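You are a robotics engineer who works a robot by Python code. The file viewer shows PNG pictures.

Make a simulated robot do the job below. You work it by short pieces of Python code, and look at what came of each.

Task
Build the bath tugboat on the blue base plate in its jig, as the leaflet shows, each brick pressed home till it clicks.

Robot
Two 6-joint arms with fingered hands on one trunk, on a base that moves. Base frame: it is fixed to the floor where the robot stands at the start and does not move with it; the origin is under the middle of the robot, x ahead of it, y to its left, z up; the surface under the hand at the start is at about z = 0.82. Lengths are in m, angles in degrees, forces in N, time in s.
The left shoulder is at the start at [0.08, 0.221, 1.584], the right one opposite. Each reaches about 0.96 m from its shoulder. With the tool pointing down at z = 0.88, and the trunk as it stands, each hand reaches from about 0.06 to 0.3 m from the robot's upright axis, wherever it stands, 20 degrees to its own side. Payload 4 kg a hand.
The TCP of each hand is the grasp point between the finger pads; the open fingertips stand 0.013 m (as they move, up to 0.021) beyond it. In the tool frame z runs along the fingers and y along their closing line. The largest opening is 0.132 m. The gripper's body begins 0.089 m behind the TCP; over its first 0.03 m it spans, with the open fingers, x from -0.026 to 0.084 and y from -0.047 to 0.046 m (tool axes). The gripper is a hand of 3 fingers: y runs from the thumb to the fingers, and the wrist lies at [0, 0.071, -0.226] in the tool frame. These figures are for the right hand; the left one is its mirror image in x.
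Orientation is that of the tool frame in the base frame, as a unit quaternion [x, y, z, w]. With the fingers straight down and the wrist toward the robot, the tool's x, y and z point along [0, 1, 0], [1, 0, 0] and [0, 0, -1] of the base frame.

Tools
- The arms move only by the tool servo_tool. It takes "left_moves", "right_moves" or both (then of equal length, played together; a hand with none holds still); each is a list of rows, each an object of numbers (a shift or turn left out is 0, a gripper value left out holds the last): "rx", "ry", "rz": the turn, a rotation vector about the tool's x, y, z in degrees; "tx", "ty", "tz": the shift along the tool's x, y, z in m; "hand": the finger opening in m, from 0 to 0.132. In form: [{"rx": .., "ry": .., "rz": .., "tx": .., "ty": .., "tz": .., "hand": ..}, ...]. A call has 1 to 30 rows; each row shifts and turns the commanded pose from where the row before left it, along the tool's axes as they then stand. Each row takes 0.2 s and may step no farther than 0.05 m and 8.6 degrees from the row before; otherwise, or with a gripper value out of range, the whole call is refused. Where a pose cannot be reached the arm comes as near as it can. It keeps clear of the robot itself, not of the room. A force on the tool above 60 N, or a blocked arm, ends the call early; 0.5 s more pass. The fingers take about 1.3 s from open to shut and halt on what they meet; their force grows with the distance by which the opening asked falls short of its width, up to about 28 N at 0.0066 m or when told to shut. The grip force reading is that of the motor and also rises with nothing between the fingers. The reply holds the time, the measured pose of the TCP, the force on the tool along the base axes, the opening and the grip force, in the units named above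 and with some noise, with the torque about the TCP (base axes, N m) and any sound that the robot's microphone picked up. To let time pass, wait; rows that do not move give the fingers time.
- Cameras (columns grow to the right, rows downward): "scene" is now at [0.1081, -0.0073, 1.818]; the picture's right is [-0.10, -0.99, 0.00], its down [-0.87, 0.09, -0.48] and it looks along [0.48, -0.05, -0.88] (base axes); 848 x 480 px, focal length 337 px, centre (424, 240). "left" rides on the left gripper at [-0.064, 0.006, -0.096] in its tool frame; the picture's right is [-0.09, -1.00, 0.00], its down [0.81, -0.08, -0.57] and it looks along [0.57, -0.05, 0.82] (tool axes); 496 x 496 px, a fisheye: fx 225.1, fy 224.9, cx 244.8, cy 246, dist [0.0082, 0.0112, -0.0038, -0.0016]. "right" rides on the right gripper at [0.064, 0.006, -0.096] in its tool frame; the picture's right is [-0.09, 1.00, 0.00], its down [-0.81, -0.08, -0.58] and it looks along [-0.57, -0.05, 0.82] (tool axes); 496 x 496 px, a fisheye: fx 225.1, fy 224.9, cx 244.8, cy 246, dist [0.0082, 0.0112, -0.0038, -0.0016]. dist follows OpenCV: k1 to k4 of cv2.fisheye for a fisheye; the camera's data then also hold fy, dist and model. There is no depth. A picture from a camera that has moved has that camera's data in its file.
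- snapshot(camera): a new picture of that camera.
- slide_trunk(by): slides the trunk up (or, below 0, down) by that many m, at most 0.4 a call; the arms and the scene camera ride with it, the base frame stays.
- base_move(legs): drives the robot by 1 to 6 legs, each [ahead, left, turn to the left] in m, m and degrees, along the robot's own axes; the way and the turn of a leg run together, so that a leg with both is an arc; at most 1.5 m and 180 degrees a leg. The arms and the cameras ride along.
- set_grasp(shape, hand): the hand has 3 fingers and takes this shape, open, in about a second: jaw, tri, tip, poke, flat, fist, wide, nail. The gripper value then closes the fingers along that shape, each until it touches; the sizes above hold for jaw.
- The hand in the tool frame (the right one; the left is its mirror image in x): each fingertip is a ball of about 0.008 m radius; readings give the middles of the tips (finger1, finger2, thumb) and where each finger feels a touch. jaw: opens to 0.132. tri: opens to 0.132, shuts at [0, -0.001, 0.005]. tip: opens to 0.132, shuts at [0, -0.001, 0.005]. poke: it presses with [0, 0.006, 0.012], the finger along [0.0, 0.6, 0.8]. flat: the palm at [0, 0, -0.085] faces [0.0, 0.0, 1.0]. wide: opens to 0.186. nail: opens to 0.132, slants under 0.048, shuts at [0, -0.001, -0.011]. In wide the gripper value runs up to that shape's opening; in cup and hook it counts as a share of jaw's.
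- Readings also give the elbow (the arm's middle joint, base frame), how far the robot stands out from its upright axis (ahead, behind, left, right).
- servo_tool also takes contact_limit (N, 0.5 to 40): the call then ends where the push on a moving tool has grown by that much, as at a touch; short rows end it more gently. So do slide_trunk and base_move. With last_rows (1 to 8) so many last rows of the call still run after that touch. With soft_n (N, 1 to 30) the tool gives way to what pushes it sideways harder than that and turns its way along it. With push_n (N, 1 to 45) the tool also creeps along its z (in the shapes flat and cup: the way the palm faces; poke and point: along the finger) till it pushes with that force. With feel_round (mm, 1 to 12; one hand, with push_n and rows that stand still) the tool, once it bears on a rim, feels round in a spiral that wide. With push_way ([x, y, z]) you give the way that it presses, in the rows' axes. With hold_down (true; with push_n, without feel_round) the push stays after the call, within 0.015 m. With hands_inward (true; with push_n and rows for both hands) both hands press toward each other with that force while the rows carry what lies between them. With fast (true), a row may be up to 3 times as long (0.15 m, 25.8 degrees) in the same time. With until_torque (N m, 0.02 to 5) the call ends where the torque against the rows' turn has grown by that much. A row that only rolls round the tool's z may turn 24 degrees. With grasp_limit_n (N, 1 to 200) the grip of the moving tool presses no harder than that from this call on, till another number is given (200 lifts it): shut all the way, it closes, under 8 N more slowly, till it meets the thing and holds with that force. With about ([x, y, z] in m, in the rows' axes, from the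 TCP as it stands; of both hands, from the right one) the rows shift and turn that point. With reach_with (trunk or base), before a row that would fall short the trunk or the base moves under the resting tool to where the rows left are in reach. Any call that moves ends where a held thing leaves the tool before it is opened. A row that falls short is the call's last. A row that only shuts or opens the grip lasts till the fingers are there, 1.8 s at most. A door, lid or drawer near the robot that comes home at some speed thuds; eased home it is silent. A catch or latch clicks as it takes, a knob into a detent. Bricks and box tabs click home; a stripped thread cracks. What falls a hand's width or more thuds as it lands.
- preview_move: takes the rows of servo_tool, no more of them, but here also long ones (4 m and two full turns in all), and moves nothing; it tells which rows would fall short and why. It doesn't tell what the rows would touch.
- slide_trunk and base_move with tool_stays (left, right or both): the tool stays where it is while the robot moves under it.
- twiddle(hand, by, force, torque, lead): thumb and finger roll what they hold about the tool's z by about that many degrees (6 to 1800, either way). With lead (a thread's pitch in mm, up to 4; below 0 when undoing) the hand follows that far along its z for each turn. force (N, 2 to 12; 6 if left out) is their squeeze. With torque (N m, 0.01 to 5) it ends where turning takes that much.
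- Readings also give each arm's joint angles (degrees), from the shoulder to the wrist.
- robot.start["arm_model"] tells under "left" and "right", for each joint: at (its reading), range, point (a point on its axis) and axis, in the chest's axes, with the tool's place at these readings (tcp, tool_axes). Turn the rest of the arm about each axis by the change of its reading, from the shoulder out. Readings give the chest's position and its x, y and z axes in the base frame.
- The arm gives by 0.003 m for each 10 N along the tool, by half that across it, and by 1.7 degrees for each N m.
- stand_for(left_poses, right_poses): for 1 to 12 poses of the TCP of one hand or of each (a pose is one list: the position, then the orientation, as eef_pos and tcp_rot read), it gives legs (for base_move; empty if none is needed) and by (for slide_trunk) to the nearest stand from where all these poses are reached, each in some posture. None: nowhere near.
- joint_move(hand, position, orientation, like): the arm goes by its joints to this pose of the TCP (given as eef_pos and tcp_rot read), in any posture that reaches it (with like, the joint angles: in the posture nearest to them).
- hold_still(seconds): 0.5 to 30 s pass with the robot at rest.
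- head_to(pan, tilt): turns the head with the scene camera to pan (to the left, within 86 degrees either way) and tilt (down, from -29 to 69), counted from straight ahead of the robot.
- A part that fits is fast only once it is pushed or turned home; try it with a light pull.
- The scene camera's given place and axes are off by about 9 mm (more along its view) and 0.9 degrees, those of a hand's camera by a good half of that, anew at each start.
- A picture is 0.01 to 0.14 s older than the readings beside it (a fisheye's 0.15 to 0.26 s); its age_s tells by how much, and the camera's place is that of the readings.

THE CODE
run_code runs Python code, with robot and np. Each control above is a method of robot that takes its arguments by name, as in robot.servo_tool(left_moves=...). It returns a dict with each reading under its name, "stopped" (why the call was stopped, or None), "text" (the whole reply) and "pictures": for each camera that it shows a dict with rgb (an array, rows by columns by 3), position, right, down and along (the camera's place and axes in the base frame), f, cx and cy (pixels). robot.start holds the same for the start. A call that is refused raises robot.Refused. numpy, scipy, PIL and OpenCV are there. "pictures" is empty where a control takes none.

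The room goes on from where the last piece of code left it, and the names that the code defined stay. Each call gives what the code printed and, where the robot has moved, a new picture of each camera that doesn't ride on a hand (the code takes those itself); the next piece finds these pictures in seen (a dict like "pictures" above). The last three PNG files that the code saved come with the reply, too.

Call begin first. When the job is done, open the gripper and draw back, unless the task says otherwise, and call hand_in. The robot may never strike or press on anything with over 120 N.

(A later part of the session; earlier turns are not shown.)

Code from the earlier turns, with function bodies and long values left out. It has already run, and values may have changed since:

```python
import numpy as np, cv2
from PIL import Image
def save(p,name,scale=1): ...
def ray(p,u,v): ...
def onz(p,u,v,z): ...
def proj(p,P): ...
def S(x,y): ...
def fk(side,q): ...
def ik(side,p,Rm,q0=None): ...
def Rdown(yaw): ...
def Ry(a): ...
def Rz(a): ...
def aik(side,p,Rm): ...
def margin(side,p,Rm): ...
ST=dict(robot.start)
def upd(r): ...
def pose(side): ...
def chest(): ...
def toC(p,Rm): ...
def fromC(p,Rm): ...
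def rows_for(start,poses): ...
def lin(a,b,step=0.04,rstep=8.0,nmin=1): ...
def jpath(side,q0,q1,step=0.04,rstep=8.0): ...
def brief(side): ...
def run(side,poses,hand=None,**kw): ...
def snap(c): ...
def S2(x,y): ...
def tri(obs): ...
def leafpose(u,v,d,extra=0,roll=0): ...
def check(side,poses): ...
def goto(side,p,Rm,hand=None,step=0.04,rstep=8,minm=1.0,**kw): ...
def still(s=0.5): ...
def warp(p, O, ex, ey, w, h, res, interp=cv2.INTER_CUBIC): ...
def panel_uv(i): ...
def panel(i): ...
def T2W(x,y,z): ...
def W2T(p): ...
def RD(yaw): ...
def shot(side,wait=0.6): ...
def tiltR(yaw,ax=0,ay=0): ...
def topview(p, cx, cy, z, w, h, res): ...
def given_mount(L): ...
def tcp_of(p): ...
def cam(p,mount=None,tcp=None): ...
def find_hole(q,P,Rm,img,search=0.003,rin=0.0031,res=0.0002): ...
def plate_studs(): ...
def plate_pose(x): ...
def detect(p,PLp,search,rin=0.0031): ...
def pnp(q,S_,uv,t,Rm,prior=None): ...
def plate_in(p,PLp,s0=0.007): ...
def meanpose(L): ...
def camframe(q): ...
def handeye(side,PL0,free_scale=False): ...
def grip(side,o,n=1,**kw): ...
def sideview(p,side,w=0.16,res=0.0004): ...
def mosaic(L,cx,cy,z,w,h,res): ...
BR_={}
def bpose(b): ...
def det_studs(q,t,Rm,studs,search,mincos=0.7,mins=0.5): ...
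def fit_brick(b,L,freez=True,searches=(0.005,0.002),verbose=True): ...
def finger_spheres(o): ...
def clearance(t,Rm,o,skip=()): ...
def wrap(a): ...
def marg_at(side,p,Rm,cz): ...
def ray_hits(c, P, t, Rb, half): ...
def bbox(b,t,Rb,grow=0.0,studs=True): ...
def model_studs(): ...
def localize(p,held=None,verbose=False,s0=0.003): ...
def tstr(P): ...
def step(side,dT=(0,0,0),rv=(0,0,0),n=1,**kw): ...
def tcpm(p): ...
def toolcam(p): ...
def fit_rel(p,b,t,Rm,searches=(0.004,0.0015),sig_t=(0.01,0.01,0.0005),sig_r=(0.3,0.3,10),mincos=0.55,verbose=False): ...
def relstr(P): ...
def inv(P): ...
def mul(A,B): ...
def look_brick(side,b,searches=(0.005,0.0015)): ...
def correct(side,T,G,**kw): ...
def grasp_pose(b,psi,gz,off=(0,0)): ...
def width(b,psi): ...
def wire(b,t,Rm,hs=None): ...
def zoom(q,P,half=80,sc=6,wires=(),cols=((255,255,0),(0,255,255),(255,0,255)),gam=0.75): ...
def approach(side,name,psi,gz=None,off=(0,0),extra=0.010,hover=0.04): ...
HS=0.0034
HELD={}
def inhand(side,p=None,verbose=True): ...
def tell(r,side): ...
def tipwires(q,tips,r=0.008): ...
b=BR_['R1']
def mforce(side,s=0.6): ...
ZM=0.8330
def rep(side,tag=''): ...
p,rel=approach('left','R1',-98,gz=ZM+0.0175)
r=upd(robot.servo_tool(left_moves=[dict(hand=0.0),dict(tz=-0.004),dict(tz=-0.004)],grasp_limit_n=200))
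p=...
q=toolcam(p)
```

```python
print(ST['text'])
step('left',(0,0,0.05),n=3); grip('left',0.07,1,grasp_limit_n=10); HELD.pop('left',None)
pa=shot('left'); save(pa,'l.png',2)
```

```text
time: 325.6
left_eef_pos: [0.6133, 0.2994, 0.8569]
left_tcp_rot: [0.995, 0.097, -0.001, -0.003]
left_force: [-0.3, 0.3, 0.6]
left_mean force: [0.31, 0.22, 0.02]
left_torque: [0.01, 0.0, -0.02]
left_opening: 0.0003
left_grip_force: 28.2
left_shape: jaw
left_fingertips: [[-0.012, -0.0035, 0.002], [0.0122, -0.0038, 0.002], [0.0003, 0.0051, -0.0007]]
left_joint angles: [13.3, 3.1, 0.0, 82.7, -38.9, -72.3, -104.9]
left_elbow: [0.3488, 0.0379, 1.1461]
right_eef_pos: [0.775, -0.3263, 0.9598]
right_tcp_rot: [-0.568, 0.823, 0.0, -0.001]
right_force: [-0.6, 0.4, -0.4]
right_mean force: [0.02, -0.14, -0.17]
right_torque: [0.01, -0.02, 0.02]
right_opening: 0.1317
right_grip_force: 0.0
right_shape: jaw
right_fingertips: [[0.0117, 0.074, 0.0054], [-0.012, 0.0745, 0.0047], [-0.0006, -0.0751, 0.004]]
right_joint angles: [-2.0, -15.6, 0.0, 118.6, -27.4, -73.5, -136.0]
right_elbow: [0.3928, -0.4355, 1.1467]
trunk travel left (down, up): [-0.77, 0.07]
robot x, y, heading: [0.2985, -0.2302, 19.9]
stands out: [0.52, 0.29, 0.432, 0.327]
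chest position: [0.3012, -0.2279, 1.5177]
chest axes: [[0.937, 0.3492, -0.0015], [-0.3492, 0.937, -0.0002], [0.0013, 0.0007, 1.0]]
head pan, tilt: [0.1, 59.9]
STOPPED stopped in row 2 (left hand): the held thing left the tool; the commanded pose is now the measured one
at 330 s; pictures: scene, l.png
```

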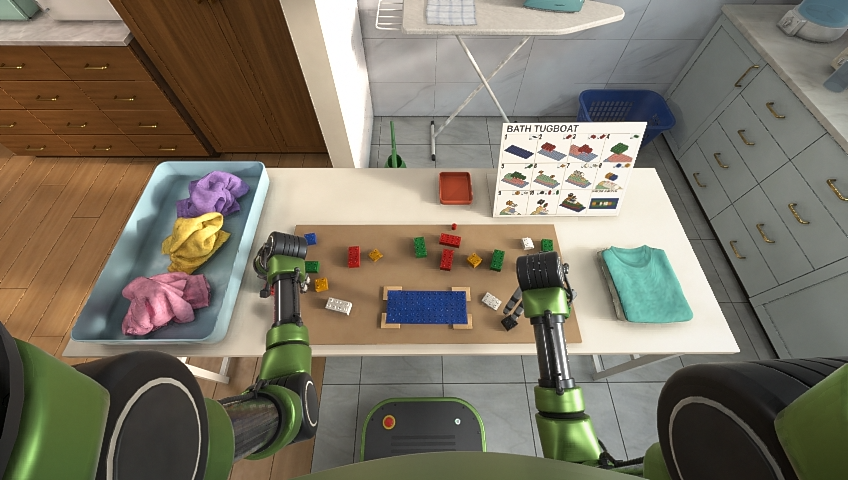

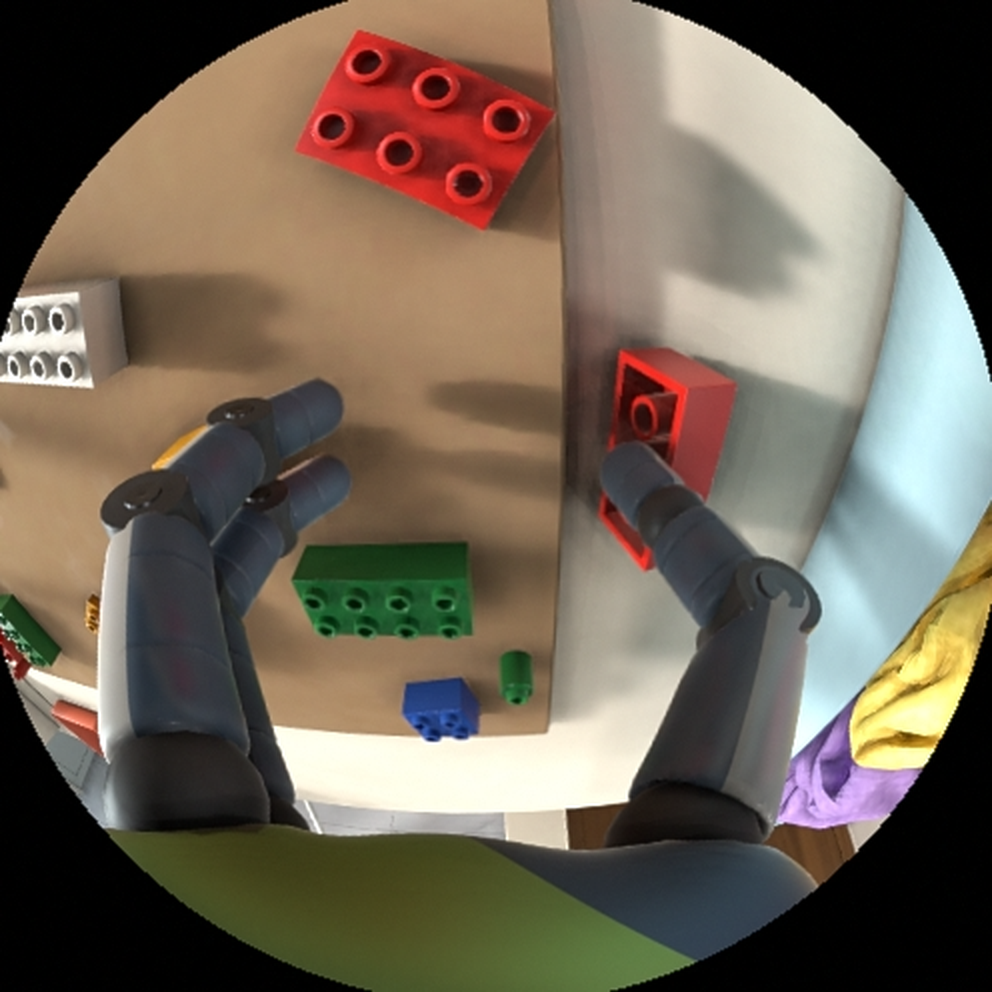

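```python
BR_['R1'].update(on='side',x=0.065,y=0.44)
step('left',(0,-0.06,0.04),n=3)
upd(robot.set_grasp(shape='nail',hand='left'))
for o in (0.072,0.064,0.056,0.048,0.044,0.040,0.036,0.032,0.028,0.024,0.020,0.016,0.012):
    grip('left',o,3); print(o,ST['left_opening'],(np.array(ST['left_fingertips'])*1000).round(1).tolist())
grip('left',0.042,2)
```

```text
0.072 0.0723 [[-11.8, 44.3, 5.4], [11.9, 44.2, 5.4], [0.4, -45.0, 3.9]]
0.064 0.0643 [[-11.5, 40.0, 0.4], [12.0, 39.8, -0.3], [-0.8, -40.9, -1.5]]
0.056 0.0564 [[-11.2, 34.9, -4.5], [12.4, 35.6, -5.2], [-0.3, -37.0, -6.5]]
0.048 0.0476 [[-11.0, 32.1, -11.4], [12.5, 32.2, -11.5], [-0.3, -33.6, -12.2]]
0.044 0.0432 [[-12.0, 30.0, -10.8], [11.7, 29.9, -10.9], [0.4, -30.4, -11.6]]
0.04 0.0392 [[-12.8, 28.3, -10.7], [11.4, 28.0, -11.1], [-0.2, -27.7, -11.3]]
0.036 0.0357 [[-12.2, 26.7, -11.1], [11.4, 25.9, -11.0], [0.0, -27.1, -12.4]]
0.032 0.0315 [[-12.3, 24.4, -10.1], [12.5, 24.5, -9.7], [-0.4, -24.9, -11.7]]
0.028 0.0273 [[-11.8, 22.0, -11.0], [12.2, 22.4, -10.6], [0.0, -22.2, -12.3]]
0.024 0.0242 [[-11.8, 19.4, -9.8], [11.9, 19.7, -11.0], [-0.6, -20.8, -11.4]]
0.02 0.0191 [[-12.6, 18.1, -9.7], [11.2, 17.8, -9.7], [-0.2, -17.8, -11.7]]
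0.016 0.0155 [[-12.0, 14.9, -10.9], [12.2, 16.2, -11.2], [0.3, -17.3, -11.9]]
0.012 0.011 [[-12.2, 14.1, -10.0], [12.0, 14.1, -10.3], [0.0, -14.7, -12.4]]
at 348 s; pictures: scene
```

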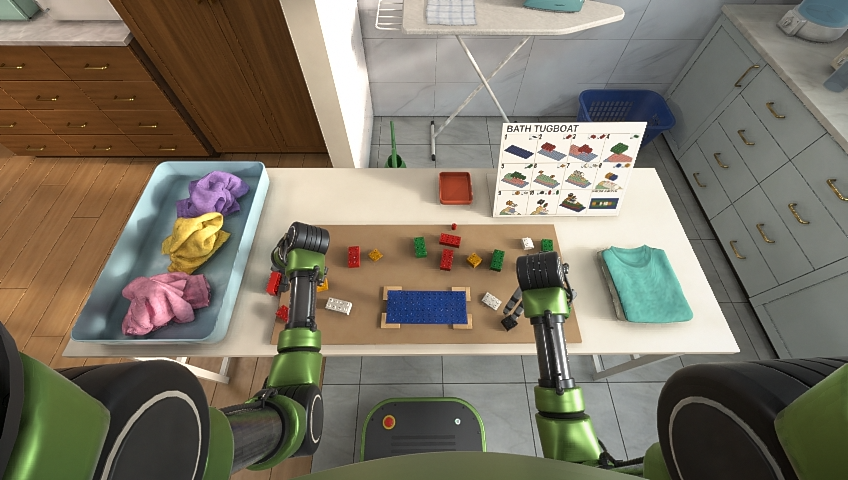

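```python
b=BR_['Y1']; b['z']=ZM+b['h']+HS
for bb in BR_.values(): bb['z']=ZM+bb['h']+HS
p,rel=approach('left','Y1',-75,gz=ZM+0.005,hover=0.045)
for k in range(8):
    F=rep('left')
    if F[2]>1.5: break
    step('left',(0,0,-0.0012))
p,T,rel=look_brick('left',b); HELD['left']=(b,rel)
q=toolcam(p); Image.fromarray(zoom(q,rel[0],110,5,[wire(b,*HELD['left'][1]),tipwires(q,p['tips'])])).save('w0.png')
```

```text
clearance (np.float64(0.028595830193517947), 'W1')
  studs 4 res 0.06 in tool mm [-0.07  0.   29.87] yaw 0.03 tilt(x,y) [-0.02 -0.26]
  studs 4 res 0.08 in tool mm [ 0.54 -1.79  1.33] yaw -0.16 tilt(x,y) [-0.07  0.26]
  studs 4 res 0.13 in tool mm [ -0.22   0.87 -18.02] yaw -0.34 tilt(x,y) [0.05 0.03]
  studs 4 res 0.12 in tool mm [  0.56   0.53 -17.07] yaw 0.30 tilt(x,y) [-0.02  0.08]
grasp error mm [0.57 0.5  0.53] zseen 0.8557
 z 0.8386 F [ 0.19 -0.06  0.1 ] open 0.0408 grip 0.2 tips [[-11.3, 29.4, -10.6], [12.1, 28.4, -10.0], [0.0, -30.1, -12.2]] touch None
 z 0.8350 F [-0.28 -0.14  0.16] open 0.0408 grip 0.1 tips [[-11.3, 29.4, -10.6], [12.1, 28.4, -10.0], [0.0, -30.1, -12.2]] touch None
 z 0.8362 F [-0.12  0.06  0.02] open 0.0408 grip 0.0 tips [[-11.3, 29.4, -10.6], [12.1, 28.4, -10.0], [0.0, -30.1, -12.2]] touch None
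 z 0.8351 F [0.2  0.19 0.03] open 0.0408 grip 0.0 tips [[-11.3, 29.4, -10.6], [12.1, 28.4, -10.0], [0.0, -30.1, -12.2]] touch None
 z 0.8331 F [-0.16  0.02  0.27] open 0.0408 grip 0.0 tips [[-11.3, 29.4, -10.6], [12.1, 28.4, -10.0], [0.0, -30.1, -12.2]] touch None
 z 0.8315 F [-0.03 -0.02 -0.06] open 0.0408 grip 0.1 tips [[-11.3, 29.4, -10.6], [12.1, 28.4, -10.0], [0.0, -30.1, -12.2]] touch None
 z 0.8305 F [-0.44  0.06  1.37] open 0.0412 grip 0.0 tips [[-11.3, 29.4, -10.6], [12.1, 28.4, -10.0], [0.0, -30.1, -12.2]] touch None
 z 0.8301 F [-0.64  0.21  3.65] open 0.0413 grip 0.1 tips [[-11.3, 29.4, -10.6], [12.1, 28.4, -10.0], [0.0, -30.1, -12.2]] touch None
  studs 4 res 0.11 in tool mm [ -0.     0.05 -25.29] yaw 0.36 tilt(x,y) [ 0.01 -0.21]
at 367 s; pictures: scene, w0.png
```

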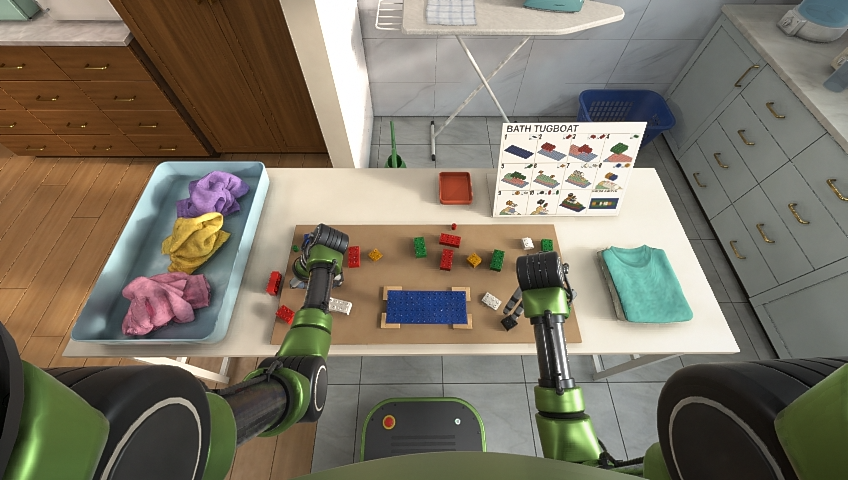

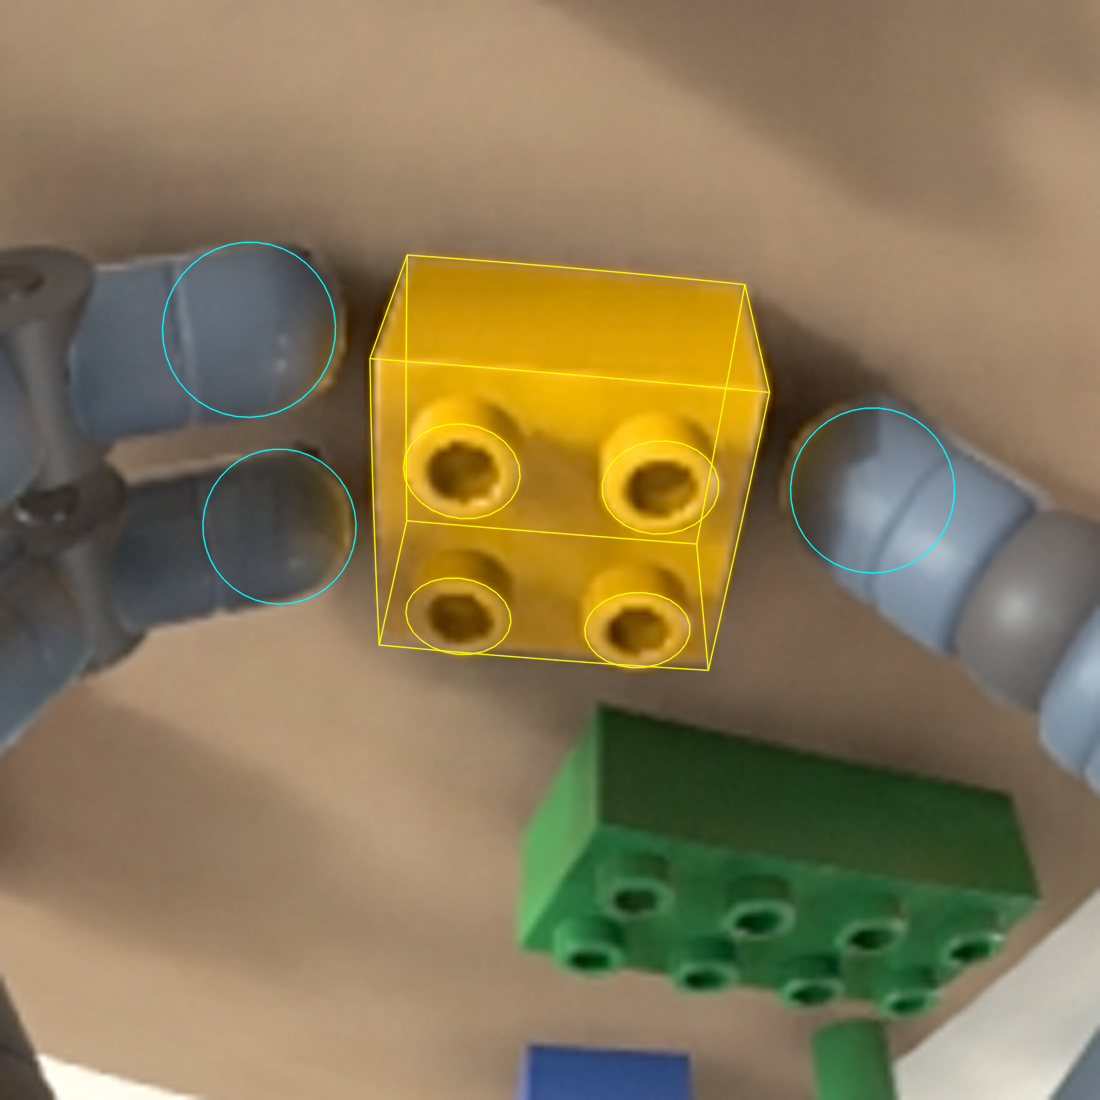

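```python
step('left',(0,0,0.003)); rep('left'); HELD['left']=(b,look_brick('left',b)[2])
for o in (0.036,0.0325,0.029):
    r=grip('left',o,2,grasp_limit_n=10); F=rep('left',o); p=inhand('left')
print([still(0.5)['left_force'] for k in range(5)])
step('left',(0,0,0.005),n=2)
for k in range(3): rep('left','up'); p=inhand('left')
q=toolcam(p); Image.fromarray(zoom(q,rel[0],110,5,[wire(b,*HELD['left'][1]),tipwires(q,p['tips'])])).save('w0.png')
```

```text
z 0.8332 F [-0.07 -0.13  0.02] open 0.0412 grip 0.0 tips [[-11.3, 29.4, -10.6], [12.1, 28.4, -10.0], [0.0, -30.1, -12.2]] touch None
  studs 4 res 0.06 in tool mm [  0.49   0.17 -22.4 ] yaw 0.37 tilt(x,y) [-0.06 -0.04]
0.036 z 0.8331 F [-0.08  0.27  0.  ] open 0.0356 grip 0.1 tips [[-12.4, 25.4, -10.2], [12.0, 25.5, -9.9], [0.6, -26.8, -12.5]] touch None
  studs 4 res 0.05 in tool mm [  0.44   0.17 -22.51] yaw 0.38 tilt(x,y) [-0.38 -0.21]
0.0325 z 0.8331 F [ 0.    0.07 -0.01] open 0.0318 grip 0.0 tips [[-11.9, 23.6, -10.4], [12.5, 25.1, -10.6], [-0.6, -25.6, -11.8]] touch None
  studs 4 res 0.04 in tool mm [  0.41  -0.14 -22.57] yaw 0.26 tilt(x,y) [-0.54  0.05]
0.029 z 0.8334 F [-0.02 -0.54  3.01] open 0.0291 grip 0.9 tips [[-12.1, 22.6, -10.2], [11.1, 23.2, -11.1], [0.2, -23.4, -11.8]] touch None
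  studs 4 res 0.07 in tool mm [  0.48  -0.36 -22.48] yaw 0.02 tilt(x,y) [-0.3  -0.05]
[[-0.6, -0.7, 5.4], [-0.2, -1.0, 2.1], [-0.8, 0.5, 2.9], [0.4, -1.4, 1.6], [-0.4, -0.9, 5.8]]
up z 0.8387 F [-0.29  0.    2.84] open 0.0283 grip 0.9 tips [[-12.3, 23.2, -10.5], [12.0, 22.2, -11.5], [0.0, -23.1, -11.3]] touch None
fit_rel: none seen
up z 0.8387 F [-0.48  0.1   2.47] open 0.0282 grip 0.1 tips [[-11.7, 22.3, -11.4], [12.0, 22.2, -11.5], [0.0, -23.1, -11.3]] touch None
fit_rel: none seen
up z 0.8387 F [-0.26  0.07  2.47] open 0.0282 grip 1.0 tips [[-11.7, 22.3, -11.4], [12.0, 22.2, -11.5], [0.0, -23.1, -11.3]] touch None
fit_rel: none seen
at 386 s; pictures: scene, w0.png
```

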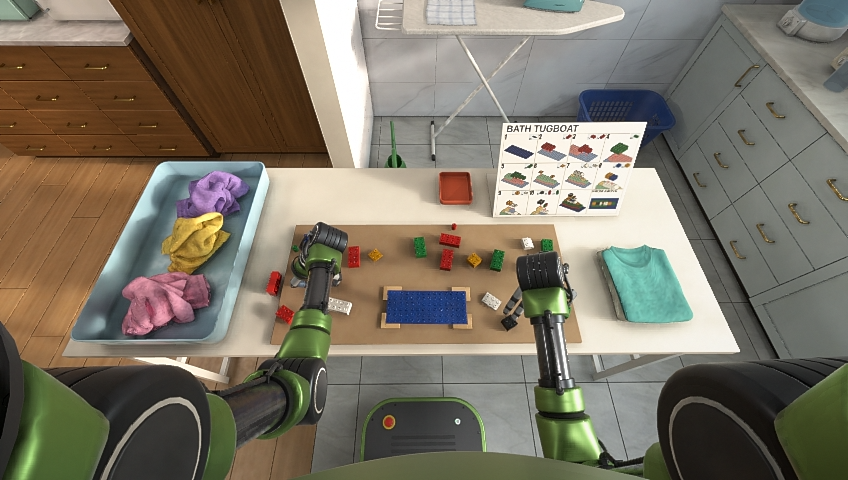

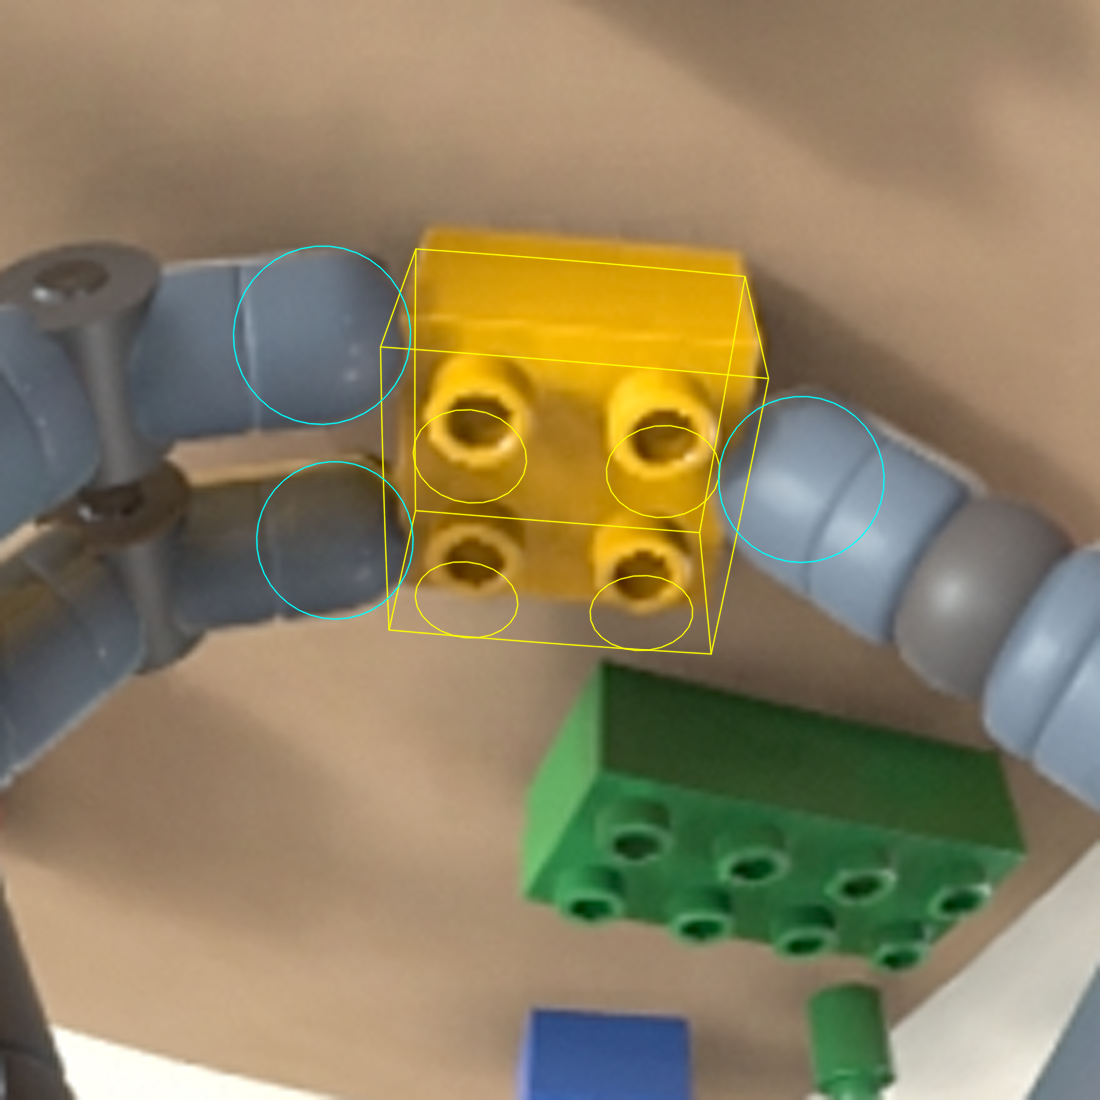

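```python
grip('left',0.038,2); 
p,T,rel=look_brick('left',b); correct('left',T,grasp_pose(b,-75,ZM+0.0)); p,T,rel=look_brick('left',b); HELD['left']=(b,rel)
r=upd(robot.servo_tool(left_moves=[dict(hand=0.028,tz=-0.0003),dict(tz=-0.012),dict(tz=-0.003)],grasp_limit_n=10)); tell(r,'left')
for k in range(4): rep('left','up'); p=inhand('left')
print([still(0.5)['left_force'] for k in range(5)])
q=toolcam(p); Image.fromarray(zoom(q,rel[0],110,5,[wire(b,*HELD['left'][1]),tipwires(q,p['tips'])])).save('w0.png')
```

```text
studs 4 res 0.08 in tool mm [  0.83  -0.48 -17.27] yaw 0.20 tilt(x,y) [ 0.01 -0.05]
  studs 4 res 0.15 in tool mm [  0.41   0.36 -23.02] yaw 0.01 tilt(x,y) [-0.06  0.  ]
time: 391.3 | left_eef_pos: [0.649, 0.2193, 0.8473] | left_force: [1.7, 0.0, 0.0] | left_torque: [0.01, -0.02, 0.02] | left_opening: 0.0275 | left_grip_force: 0.0 | left_fingertips: [[-0.0119, 0.0216, -0.0114], [0.0118, 0.0211, -0.0094], [-0.0001, -0.0226, -0.0118]] | left joints allow a turn about the tool's z of: [80.0, -50.0] | stopped in row 3 (left hand): the held thing left the tool; the commanded pose is now the measured one
up z 0.8467 F [ 0.09 -0.17  0.06] open 0.0275 grip 0.0 tips [[-11.9, 21.6, -11.4], [11.8, 21.1, -9.4], [-0.1, -22.6, -11.8]] touch None
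fit_rel: none seen
up z 0.8467 F [0.11 0.15 0.33] open 0.0275 grip 0.1 tips [[-11.9, 21.6, -11.4], [11.8, 21.1, -9.4], [-0.1, -22.6, -11.8]] touch None
fit_rel: none seen
up z 0.8467 F [ 0.21 -0.21 -0.2 ] open 0.0275 grip 0.0 tips [[-11.9, 21.6, -11.4], [11.8, 21.1, -9.4], [-0.1, -22.6, -11.8]] touch None
fit_rel: none seen
up z 0.8467 F [ 0.29 -0.16 -0.14] open 0.0275 grip 0.1 tips [[-11.9, 21.6, -11.4], [11.8, 21.1, -9.4], [-0.1, -22.6, -11.8]] touch None
fit_rel: none seen
[[0.2, 0.1, -0.1], [0.5, 0.0, 0.6], [-0.7, -0.4, -0.3], [-0.3, 0.7, 0.0], [0.0, -0.6, 0.9]]
at 400 s; pictures: scene, w0.png
```

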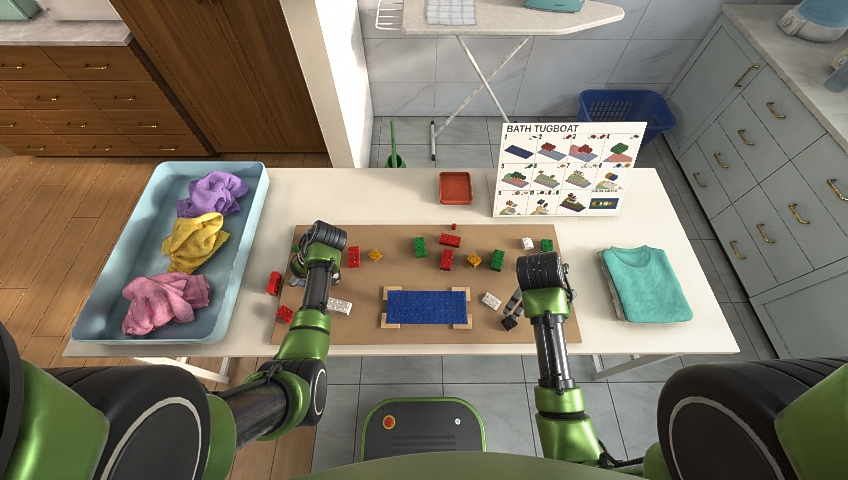

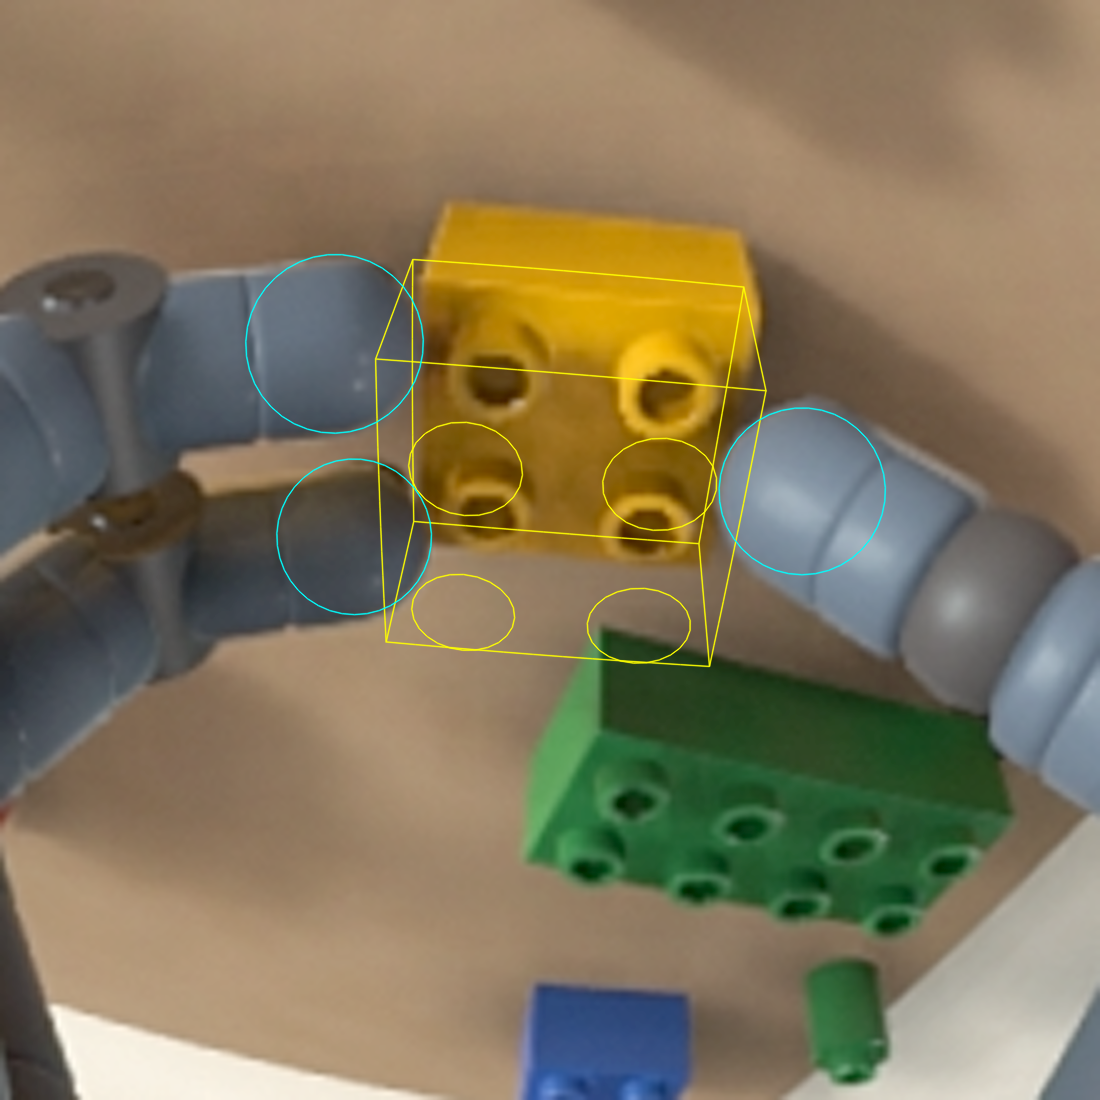

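```python
step('left',(0,0,0.06),n=3); HELD.pop('left',None); upd(robot.set_grasp(shape='jaw',hand='left'))
goto('left',T2W(0.03,0.27,0.95),RD(-110))
b=BR_['K']
p,rel=approach('right','K',121,gz=ZM+0.017); HELD['right']=(b,rel)
for o in (0.0355,0.032,0.0285):
    r=grip('right',o,2,grasp_limit_n=10); F=rep('right',o); p=inhand('right')
print([still(0.5)['right_force'] for k in range(6)])
q=toolcam(p); Image.fromarray(zoom(q,rel[0],80,6,[wire(b,*HELD['right'][1]),tipwires(q,p['tips'])])).save('w0.png')
```

```text
clearance (np.float64(0.033594038500403184), 'W2')
  studs 4 res 0.11 in tool mm [-0.3   1.49 34.33] yaw -0.28 tilt(x,y) [-0.14 -0.08]
  studs 4 res 0.16 in tool mm [-0.33  0.06 14.03] yaw 0.25 tilt(x,y) [ 0.14 -0.01]
  studs 4 res 0.12 in tool mm [ 0.55 -0.53 -5.88] yaw 0.12 tilt(x,y) [ 0.13 -0.03]
grasp error mm [ 0.54 -0.53 -0.28] zseen 0.8562
0.0355 z 0.8498 F [ 0.02  0.1  -0.34] open 0.0344 grip 0.1 tips [[11.7, 25.3, 5.4], [-12.1, 25.8, 4.2], [-0.1, -28.1, 4.4]] touch None
  studs 4 res 0.04 in tool mm [ 0.83  0.38 -6.29] yaw -0.13 tilt(x,y) [ 0.4  -0.33]
0.032 z 0.8502 F [-0.13 -0.12 -0.03] open 0.0321 grip 0.1 tips [[12.3, 23.2, 4.6], [-11.9, 23.7, 5.2], [0.8, -25.3, 3.5]] touch None
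  studs 4 res 0.09 in tool mm [ 0.73 -0.24 -5.8 ] yaw -0.13 tilt(x,y) [ 0.54 -0.52]
0.0285 z 0.8517 F [-1.    0.12  4.07] open 0.0288 grip 1.8 tips [[11.9, 22.3, 5.0], [-12.1, 22.3, 4.1], [-0.4, -22.0, 3.6]] touch None
  studs 4 res 0.04 in tool mm [ 1.02  0.18 -5.22] yaw 0.02 tilt(x,y) [ 0.36 -0.47]
[[-1.1, 0.3, 5.6], [-1.1, 0.4, 3.2], [-0.6, -0.1, 2.5], [0.0, -0.6, 0.9], [-1.1, -0.6, 4.5], [-0.7, -0.3, 4.4]]
at 421 s; pictures: scene, w0.png
```

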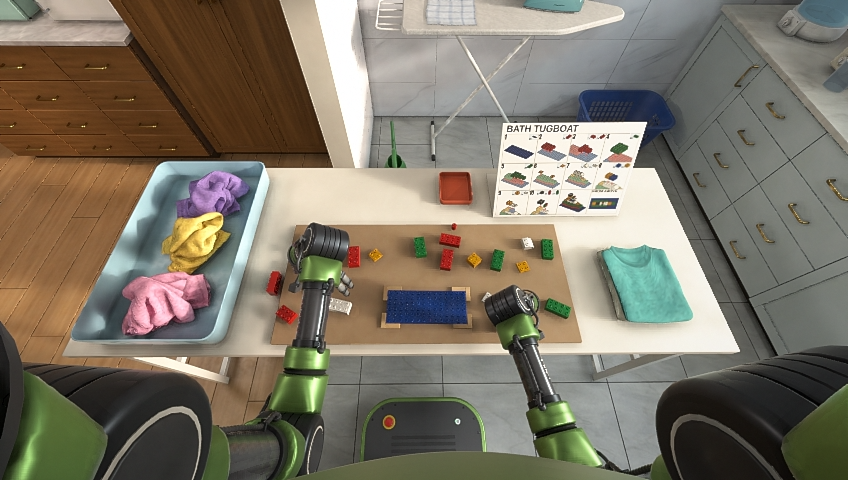

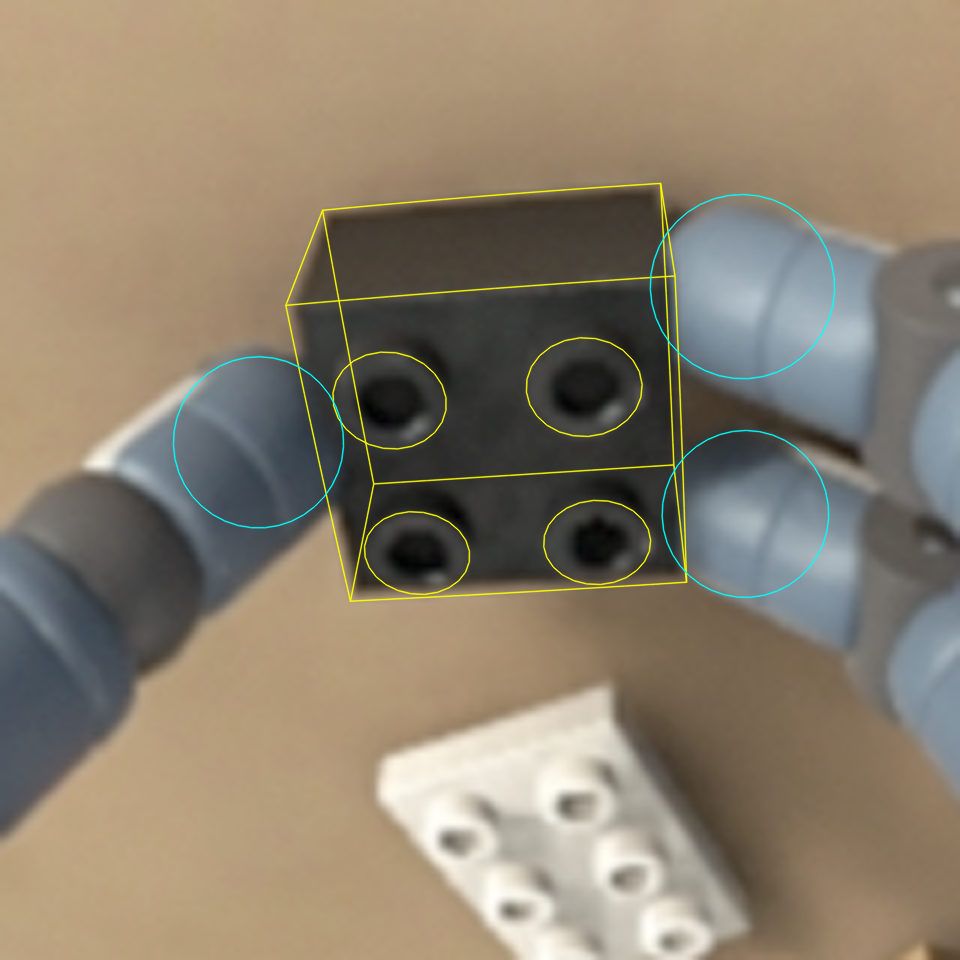

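```python
grip('right',0.036,2)
p,T,rel=look_brick('right',b); correct('right',T,grasp_pose(b,121,ZM+0.0155)); p,T,rel=look_brick('right',b); HELD['right']=(b,rel)
r=upd(robot.servo_tool(right_moves=[dict(tz=-0.002),dict(hand=0.028,tz=-0.002),dict(tz=-0.002),dict(tz=-0.002),dict(tz=-0.002)],grasp_limit_n=10)); tell(r,'right')
for k in range(3):
    rep('right','up'); p=shot('right'); fit_rel(p,b,*HELD['right'][1],searches=(0.007,0.001),sig_t=(0.002,0.002,0.01),sig_r=(2,2,5),verbose=True)
print([still(0.5)['right_force'] for k in range(6)])
q=toolcam(p); Image.fromarray(zoom(q,rel[0],80,6,[wire(b,*HELD['right'][1]),tipwires(q,p['tips'])])).save('w0.png')
```

```text
studs 4 res 0.09 in tool mm [ 0.51 -0.11 -4.51] yaw 0.60 tilt(x,y) [0.13 0.  ]
  studs 4 res 0.16 in tool mm [ 0.98  0.08 -8.43] yaw -0.81 tilt(x,y) [ 0.11 -0.01]
time: 425.8 | right_eef_pos: [0.725, -0.3185, 0.8603] | right_force: [-1.7, 1.1, 6.0] | right_torque: [0.01, 0.03, 0.0] | right_opening: 0.0252 | right_grip_force: 1.7 | right_fingertips: [[0.0121, 0.0187, 0.0056], [-0.012, 0.019, 0.0046], [0.0006, -0.0183, 0.0033]] | right joints allow a turn about the tool's z of: [70.0, -50.0]
up z 0.8582 F [-1.26  0.37  4.66] open 0.029 grip 2.1 tips [[13.0, 22.1, 5.1], [-12.1, 21.9, 4.2], [-0.6, -22.4, 3.8]] touch None
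fit_rel: none seen
up z 0.8607 F [-1.17  0.24  4.92] open 0.0264 grip 2.9 tips [[12.3, 19.2, 4.7], [-12.8, 19.7, 5.6], [-0.3, -19.0, 3.0]] touch None
fit_rel: none seen
up z 0.8596 F [-0.94  0.1   4.46] open 0.0273 grip 0.6 tips [[12.0, 21.3, 6.6], [-12.0, 21.6, 5.3], [-0.4, -22.0, 2.1]] touch None
  studs 2 res 0.01 in tool mm [ 1.21 -0.02  2.74] yaw -0.15 tilt(x,y) [ 0.17 -0.13]
[[-0.6, 0.4, 2.0], [-0.7, 0.1, 1.5], [-1.8, 1.1, 5.1], [-1.2, 0.8, 4.2], [0.0, 1.0, 2.3], [-1.3, 1.1, 1.6]]
at 434 s; pictures: scene, w0.png
```

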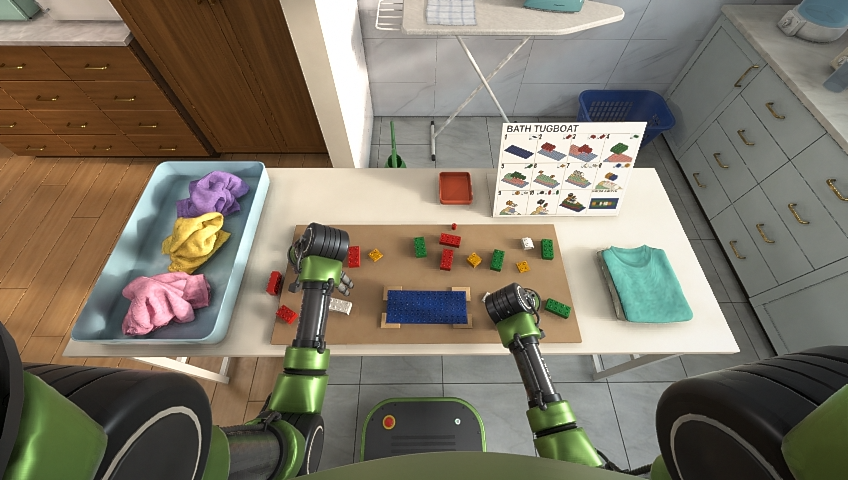

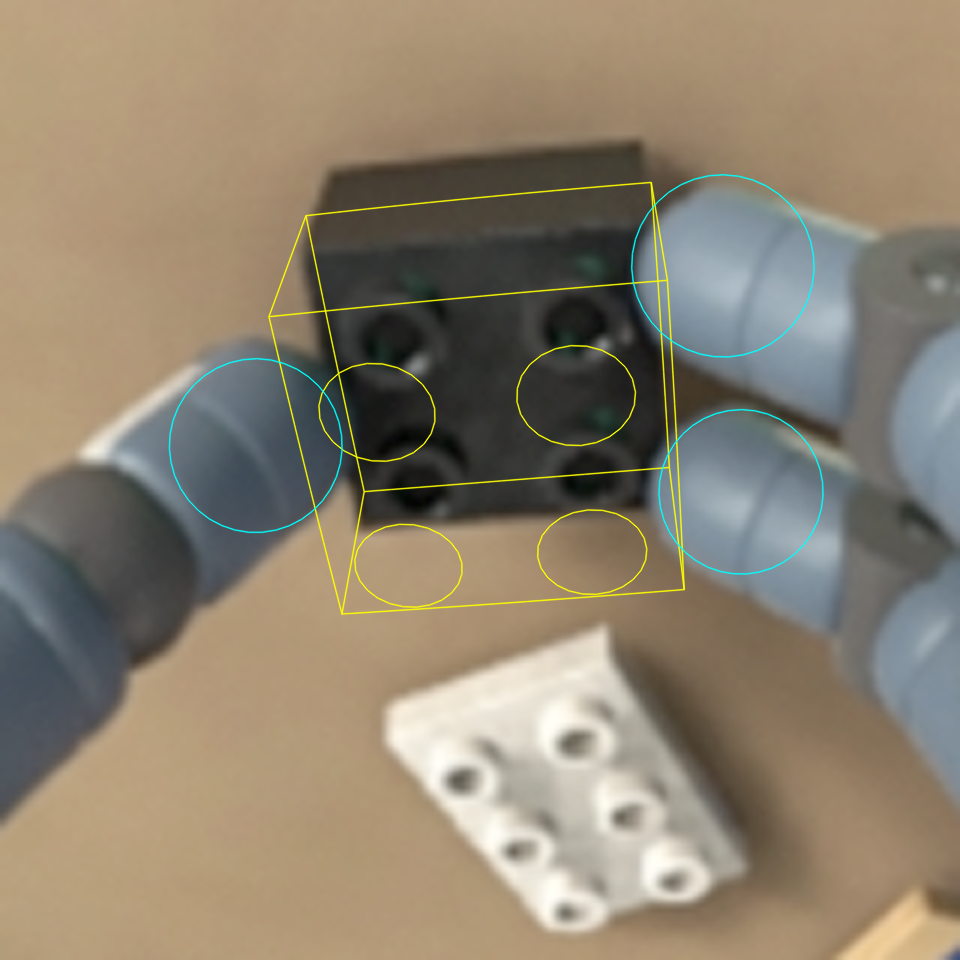

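```python
step('right',(0,0,0.008),n=2); grip('right',0.040,2)
b['x0']=(b['x'],b['y'],b['yaw']); print('before',b['x0'], 'Y1',BR_['Y1']['x'],BR_['Y1']['y'],BR_['Y1']['yaw'])
p,rel=approach('right','K',121,gz=ZM+0.018,hover=0.025); HELD['right']=(b,rel); print('now',b['x'],b['y'],b['yaw'])
r=upd(robot.servo_tool(right_moves=[dict(hand=0.021,tz=-0.0002),dict(tz=-0.0002),dict(tz=-0.004),dict(tz=-0.004)],grasp_limit_n=16)); tell(r,'right')
for k in range(4):
    rep('right','up'); p=shot('right'); fit_rel(p,b,*HELD['right'][1],searches=(0.007,0.001),sig_t=(0.002,0.002,0.01),sig_r=(2,2,5),verbose=True)
print([still(0.5)['right_force'] for k in range(6)])
q=toolcam(p); Image.fromarray(zoom(q,rel[0],80,6,[wire(b,*HELD['right'][1]),tipwires(q,p['tips'])])).save('w0.png')
```

```text
STOPPED stopped in row 2 (right hand): the held thing left the tool; the commanded pose is now the measured one
before (np.float64(-0.044717183485997895), np.float64(-0.22636437513582294), np.float64(-58.14546027642233)) Y1 0.061594598021973875 0.3069669867989408 -75.0690692855722
clearance (np.float64(0.03459749584118218), 'W2')
  studs 4 res 0.10 in tool mm [ 0.7  -0.62 19.59] yaw 0.10 tilt(x,y) [ 0.16 -0.01]
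  studs 4 res 0.20 in tool mm [-0.7   0.74 16.03] yaw 0.10 tilt(x,y) [0.18 0.01]
  studs 4 res 0.05 in tool mm [ 0.45  1.19 -5.55] yaw 0.10 tilt(x,y) [-0.12  0.23]
  studs 4 res 0.11 in tool mm [ 0.15 -0.31 -4.29] yaw 0.11 tilt(x,y) [-0.1   0.22]
grasp error mm [ 0.16 -0.32  0.31] zseen 0.8558
now -0.04406853545540575 -0.22591822250067933 -58.61270675994653
time: 444.0 | right_eef_pos: [0.7235, -0.3173, 0.8605] | right_force: [0.3, 0.4, 0.2] | right_torque: [0.0, 0.03, -0.01] | right_opening: 0.0227 | right_grip_force: 8.3 | right_fingertips: [[0.0119, 0.019, 0.0049], [-0.0114, 0.0185, 0.0053], [-0.0004, -0.0192, 0.0024]] | right_touch: [[0.0125, 0.0152, 0.0048], [-0.0117, 0.015, 0.0052], [0.0002, -0.0151, 0.0025]] | right joints allow a turn about the tool's z of: [70.0, -50.0]
up z 0.8606 F [-0.06 -0.22  0.23] open 0.0227 grip 8.8 tips [[11.9, 19.0, 4.9], [-11.4, 18.5, 5.3], [-0.4, -19.2, 2.4]] touch [[0.0114, 0.0158, 0.0039], [-0.0129, 0.0161, 0.0051], [0.0003, -0.0158, 0.0041]]
  studs 4 res 0.08 in tool mm [-0.17  0.76 -3.83] yaw -0.71 tilt(x,y) [1.03 0.7 ]
up z 0.8606 F [-0.1   0.26  0.13] open 0.0229 grip 6.9 tips [[11.9, 19.0, 4.9], [-11.4, 18.5, 5.3], [1.0, -19.0, 4.3]] touch [[0.0111, 0.016, 0.005], [-0.0119, 0.0159, 0.0049], [-0.0002, -0.0156, 0.0042]]
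  studs 4 res 0.05 in tool mm [-0.17  0.46 -3.55] yaw -0.40 tilt(x,y) [0.32 1.15]
up z 0.8606 F [-0.09  0.23 -0.18] open 0.0226 grip 6.5 tips [[11.9, 19.0, 4.9], [-11.4, 18.5, 5.3], [0.0, -19.3, 3.7]] touch [[0.0121, 0.0163, 0.0048], [-0.0112, 0.0153, 0.0043], [0.0002, -0.016, 0.0043]]
  studs 4 res 0.05 in tool mm [ 0.08  0.4  -3.97] yaw -0.18 tilt(x,y) [0.07 1.15]
up z 0.8606 F [-0.17 -0.03  0.15] open 0.0226 grip 6.8 tips [[11.9, 19.0, 4.9], [-11.4, 18.5, 5.3], [0.0, -19.3, 3.7]] touch [[0.0128, 0.0161, 0.0047], [-0.0116, 0.0159, 0.0059], [0.0002, -0.0153, 0.0046]]
  studs 4 res 0.06 in tool mm [ 0.02  0.39 -3.89] yaw -0.06 tilt(x,y) [0.31 1.23]
[[0.4, 0.1, 0.5], [-0.6, -0.6, -0.1], [0.4, 1.3, -0.1], [-0.5, 0.3, 0.0], [-0.5, 0.9, -0.7], [0.0, 1.0, 0.3]]
at 453 s; pictures: scene, w0.png
```

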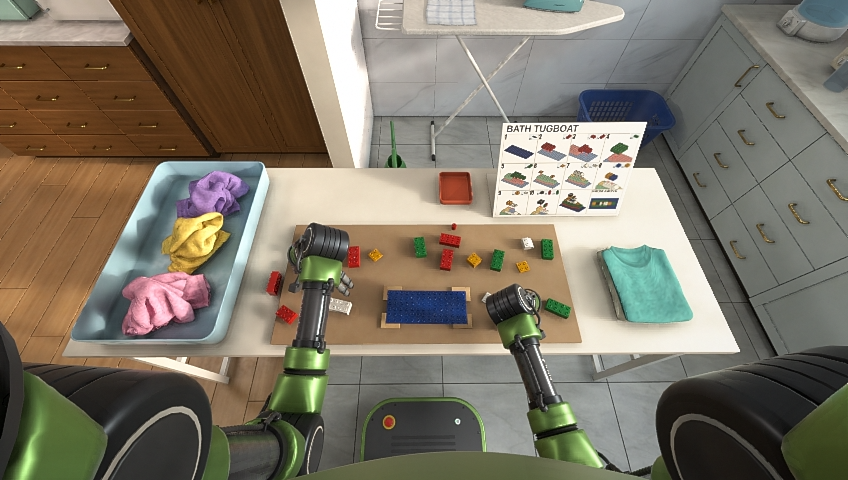

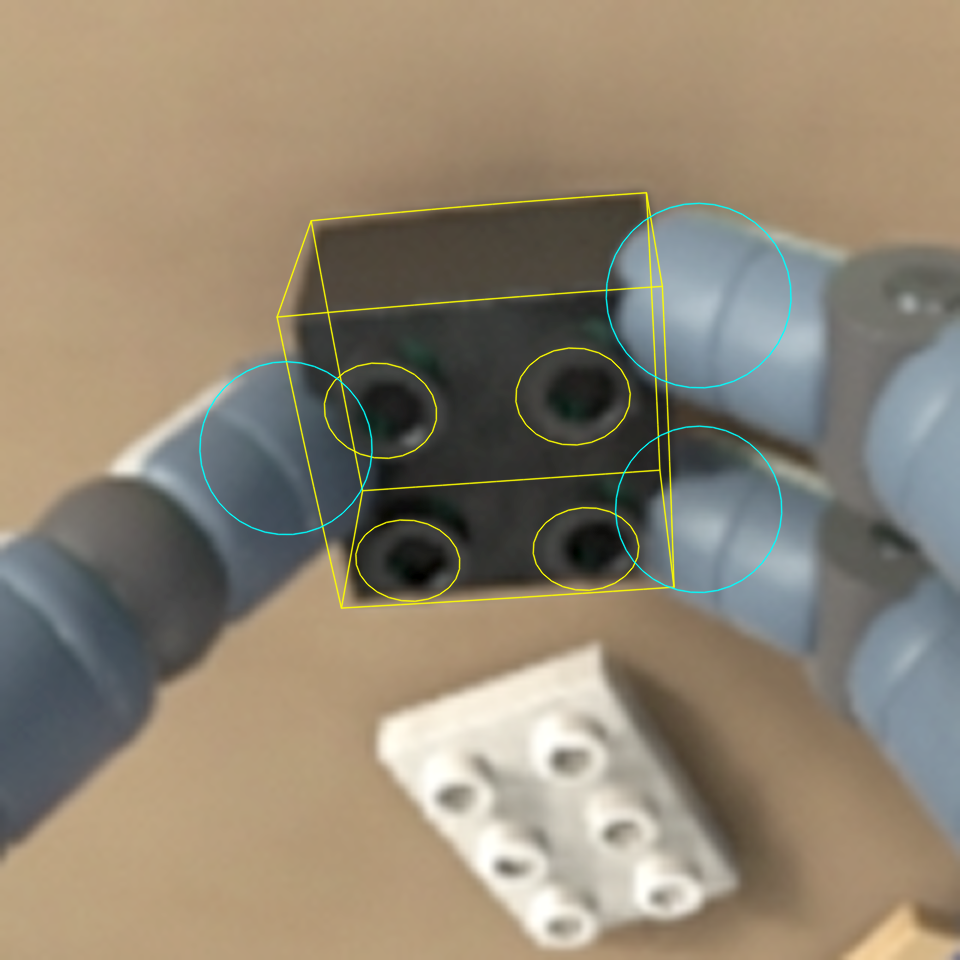

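```python
p=inhand('right'); T=tcpm(p); zb=mul(T,HELD['right'][1])[0][2]-HS-0.0192; print('bottom over mat',zb-ZM)
step('right',(0,0,-(zb-ZM)+0.0015),n=2)
for k in range(7):
    F=rep('right'); p=inhand('right')
    z=HELD['right'][1][0][2]
    if F[2]>14 or z>-0.002 or z<-0.0075: break
    step('right',(0,0,-0.0015))
print([still(0.5)['right_force'] for k in range(4)])
q=toolcam(p); Image.fromarray(zoom(q,rel[0],80,6,[wire(b,*HELD['right'][1]),tipwires(q,p['tips'])])).save('w0.png')
```

```text
studs 4 res 0.05 in tool mm [ 0.26  0.43 -4.23] yaw -0.23 tilt(x,y) [-0.06  1.19]
bottom over mat 0.009359294967367093
 z 0.8510 F [-0.34  0.25  0.69] open 0.0227 grip 6.0 tips [[11.9, 19.0, 4.9], [-11.4, 18.5, 5.3], [-0.1, -18.6, 3.8]] touch [[0.0109, 0.0154, 0.005], [-0.0117, 0.0157, 0.0052], [-0.0002, -0.0162, 0.0035]]
  studs 4 res 0.11 in tool mm [ 0.28  0.66 -4.73] yaw -0.72 tilt(x,y) [0.46 1.71]
 z 0.8514 F [-0.95  0.58  1.74] open 0.0225 grip 6.8 tips [[11.9, 19.0, 4.9], [-11.4, 18.5, 5.3], [-0.2, -19.1, 4.0]] touch [[0.012, 0.0166, 0.005], [-0.0127, 0.0163, 0.0054], [0.0, -0.0153, 0.0042]]
  studs 4 res 0.08 in tool mm [ 0.12  0.19 -4.98] yaw -0.60 tilt(x,y) [0.64 0.9 ]
 z 0.8496 F [-1.93  0.85  3.18] open 0.0221 grip 4.9 tips [[12.2, 19.8, 4.8], [-12.5, 19.9, 4.8], [0.7, -20.4, 3.7]] touch None
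  studs 4 res 0.08 in tool mm [-0.3   0.35 -5.9 ] yaw -0.38 tilt(x,y) [0.82 0.6 ]
 z 0.8486 F [-1.64  0.63  3.1 ] open 0.022 grip 5.0 tips [[12.2, 19.8, 4.8], [-12.5, 19.9, 4.8], [0.7, -20.4, 3.7]] touch None
  studs 4 res 0.09 in tool mm [-0.05  0.42 -7.09] yaw -0.34 tilt(x,y) [0.66 0.76]
 z 0.8474 F [-1.8   1.02  5.28] open 0.0233 grip 8.8 tips [[11.7, 19.6, 4.3], [-12.5, 19.9, 4.8], [-0.7, -19.1, 4.1]] touch None
  studs 4 res 0.09 in tool mm [ 0.04  0.56 -8.25] yaw -0.30 tilt(x,y) [0.93 1.  ]
[[-3.3, 1.2, 7.7], [-2.5, 0.4, 5.3], [-1.7, -0.8, 3.0], [-1.2, 1.0, 1.4]]
at 468 s; pictures: scene, w0.png
```

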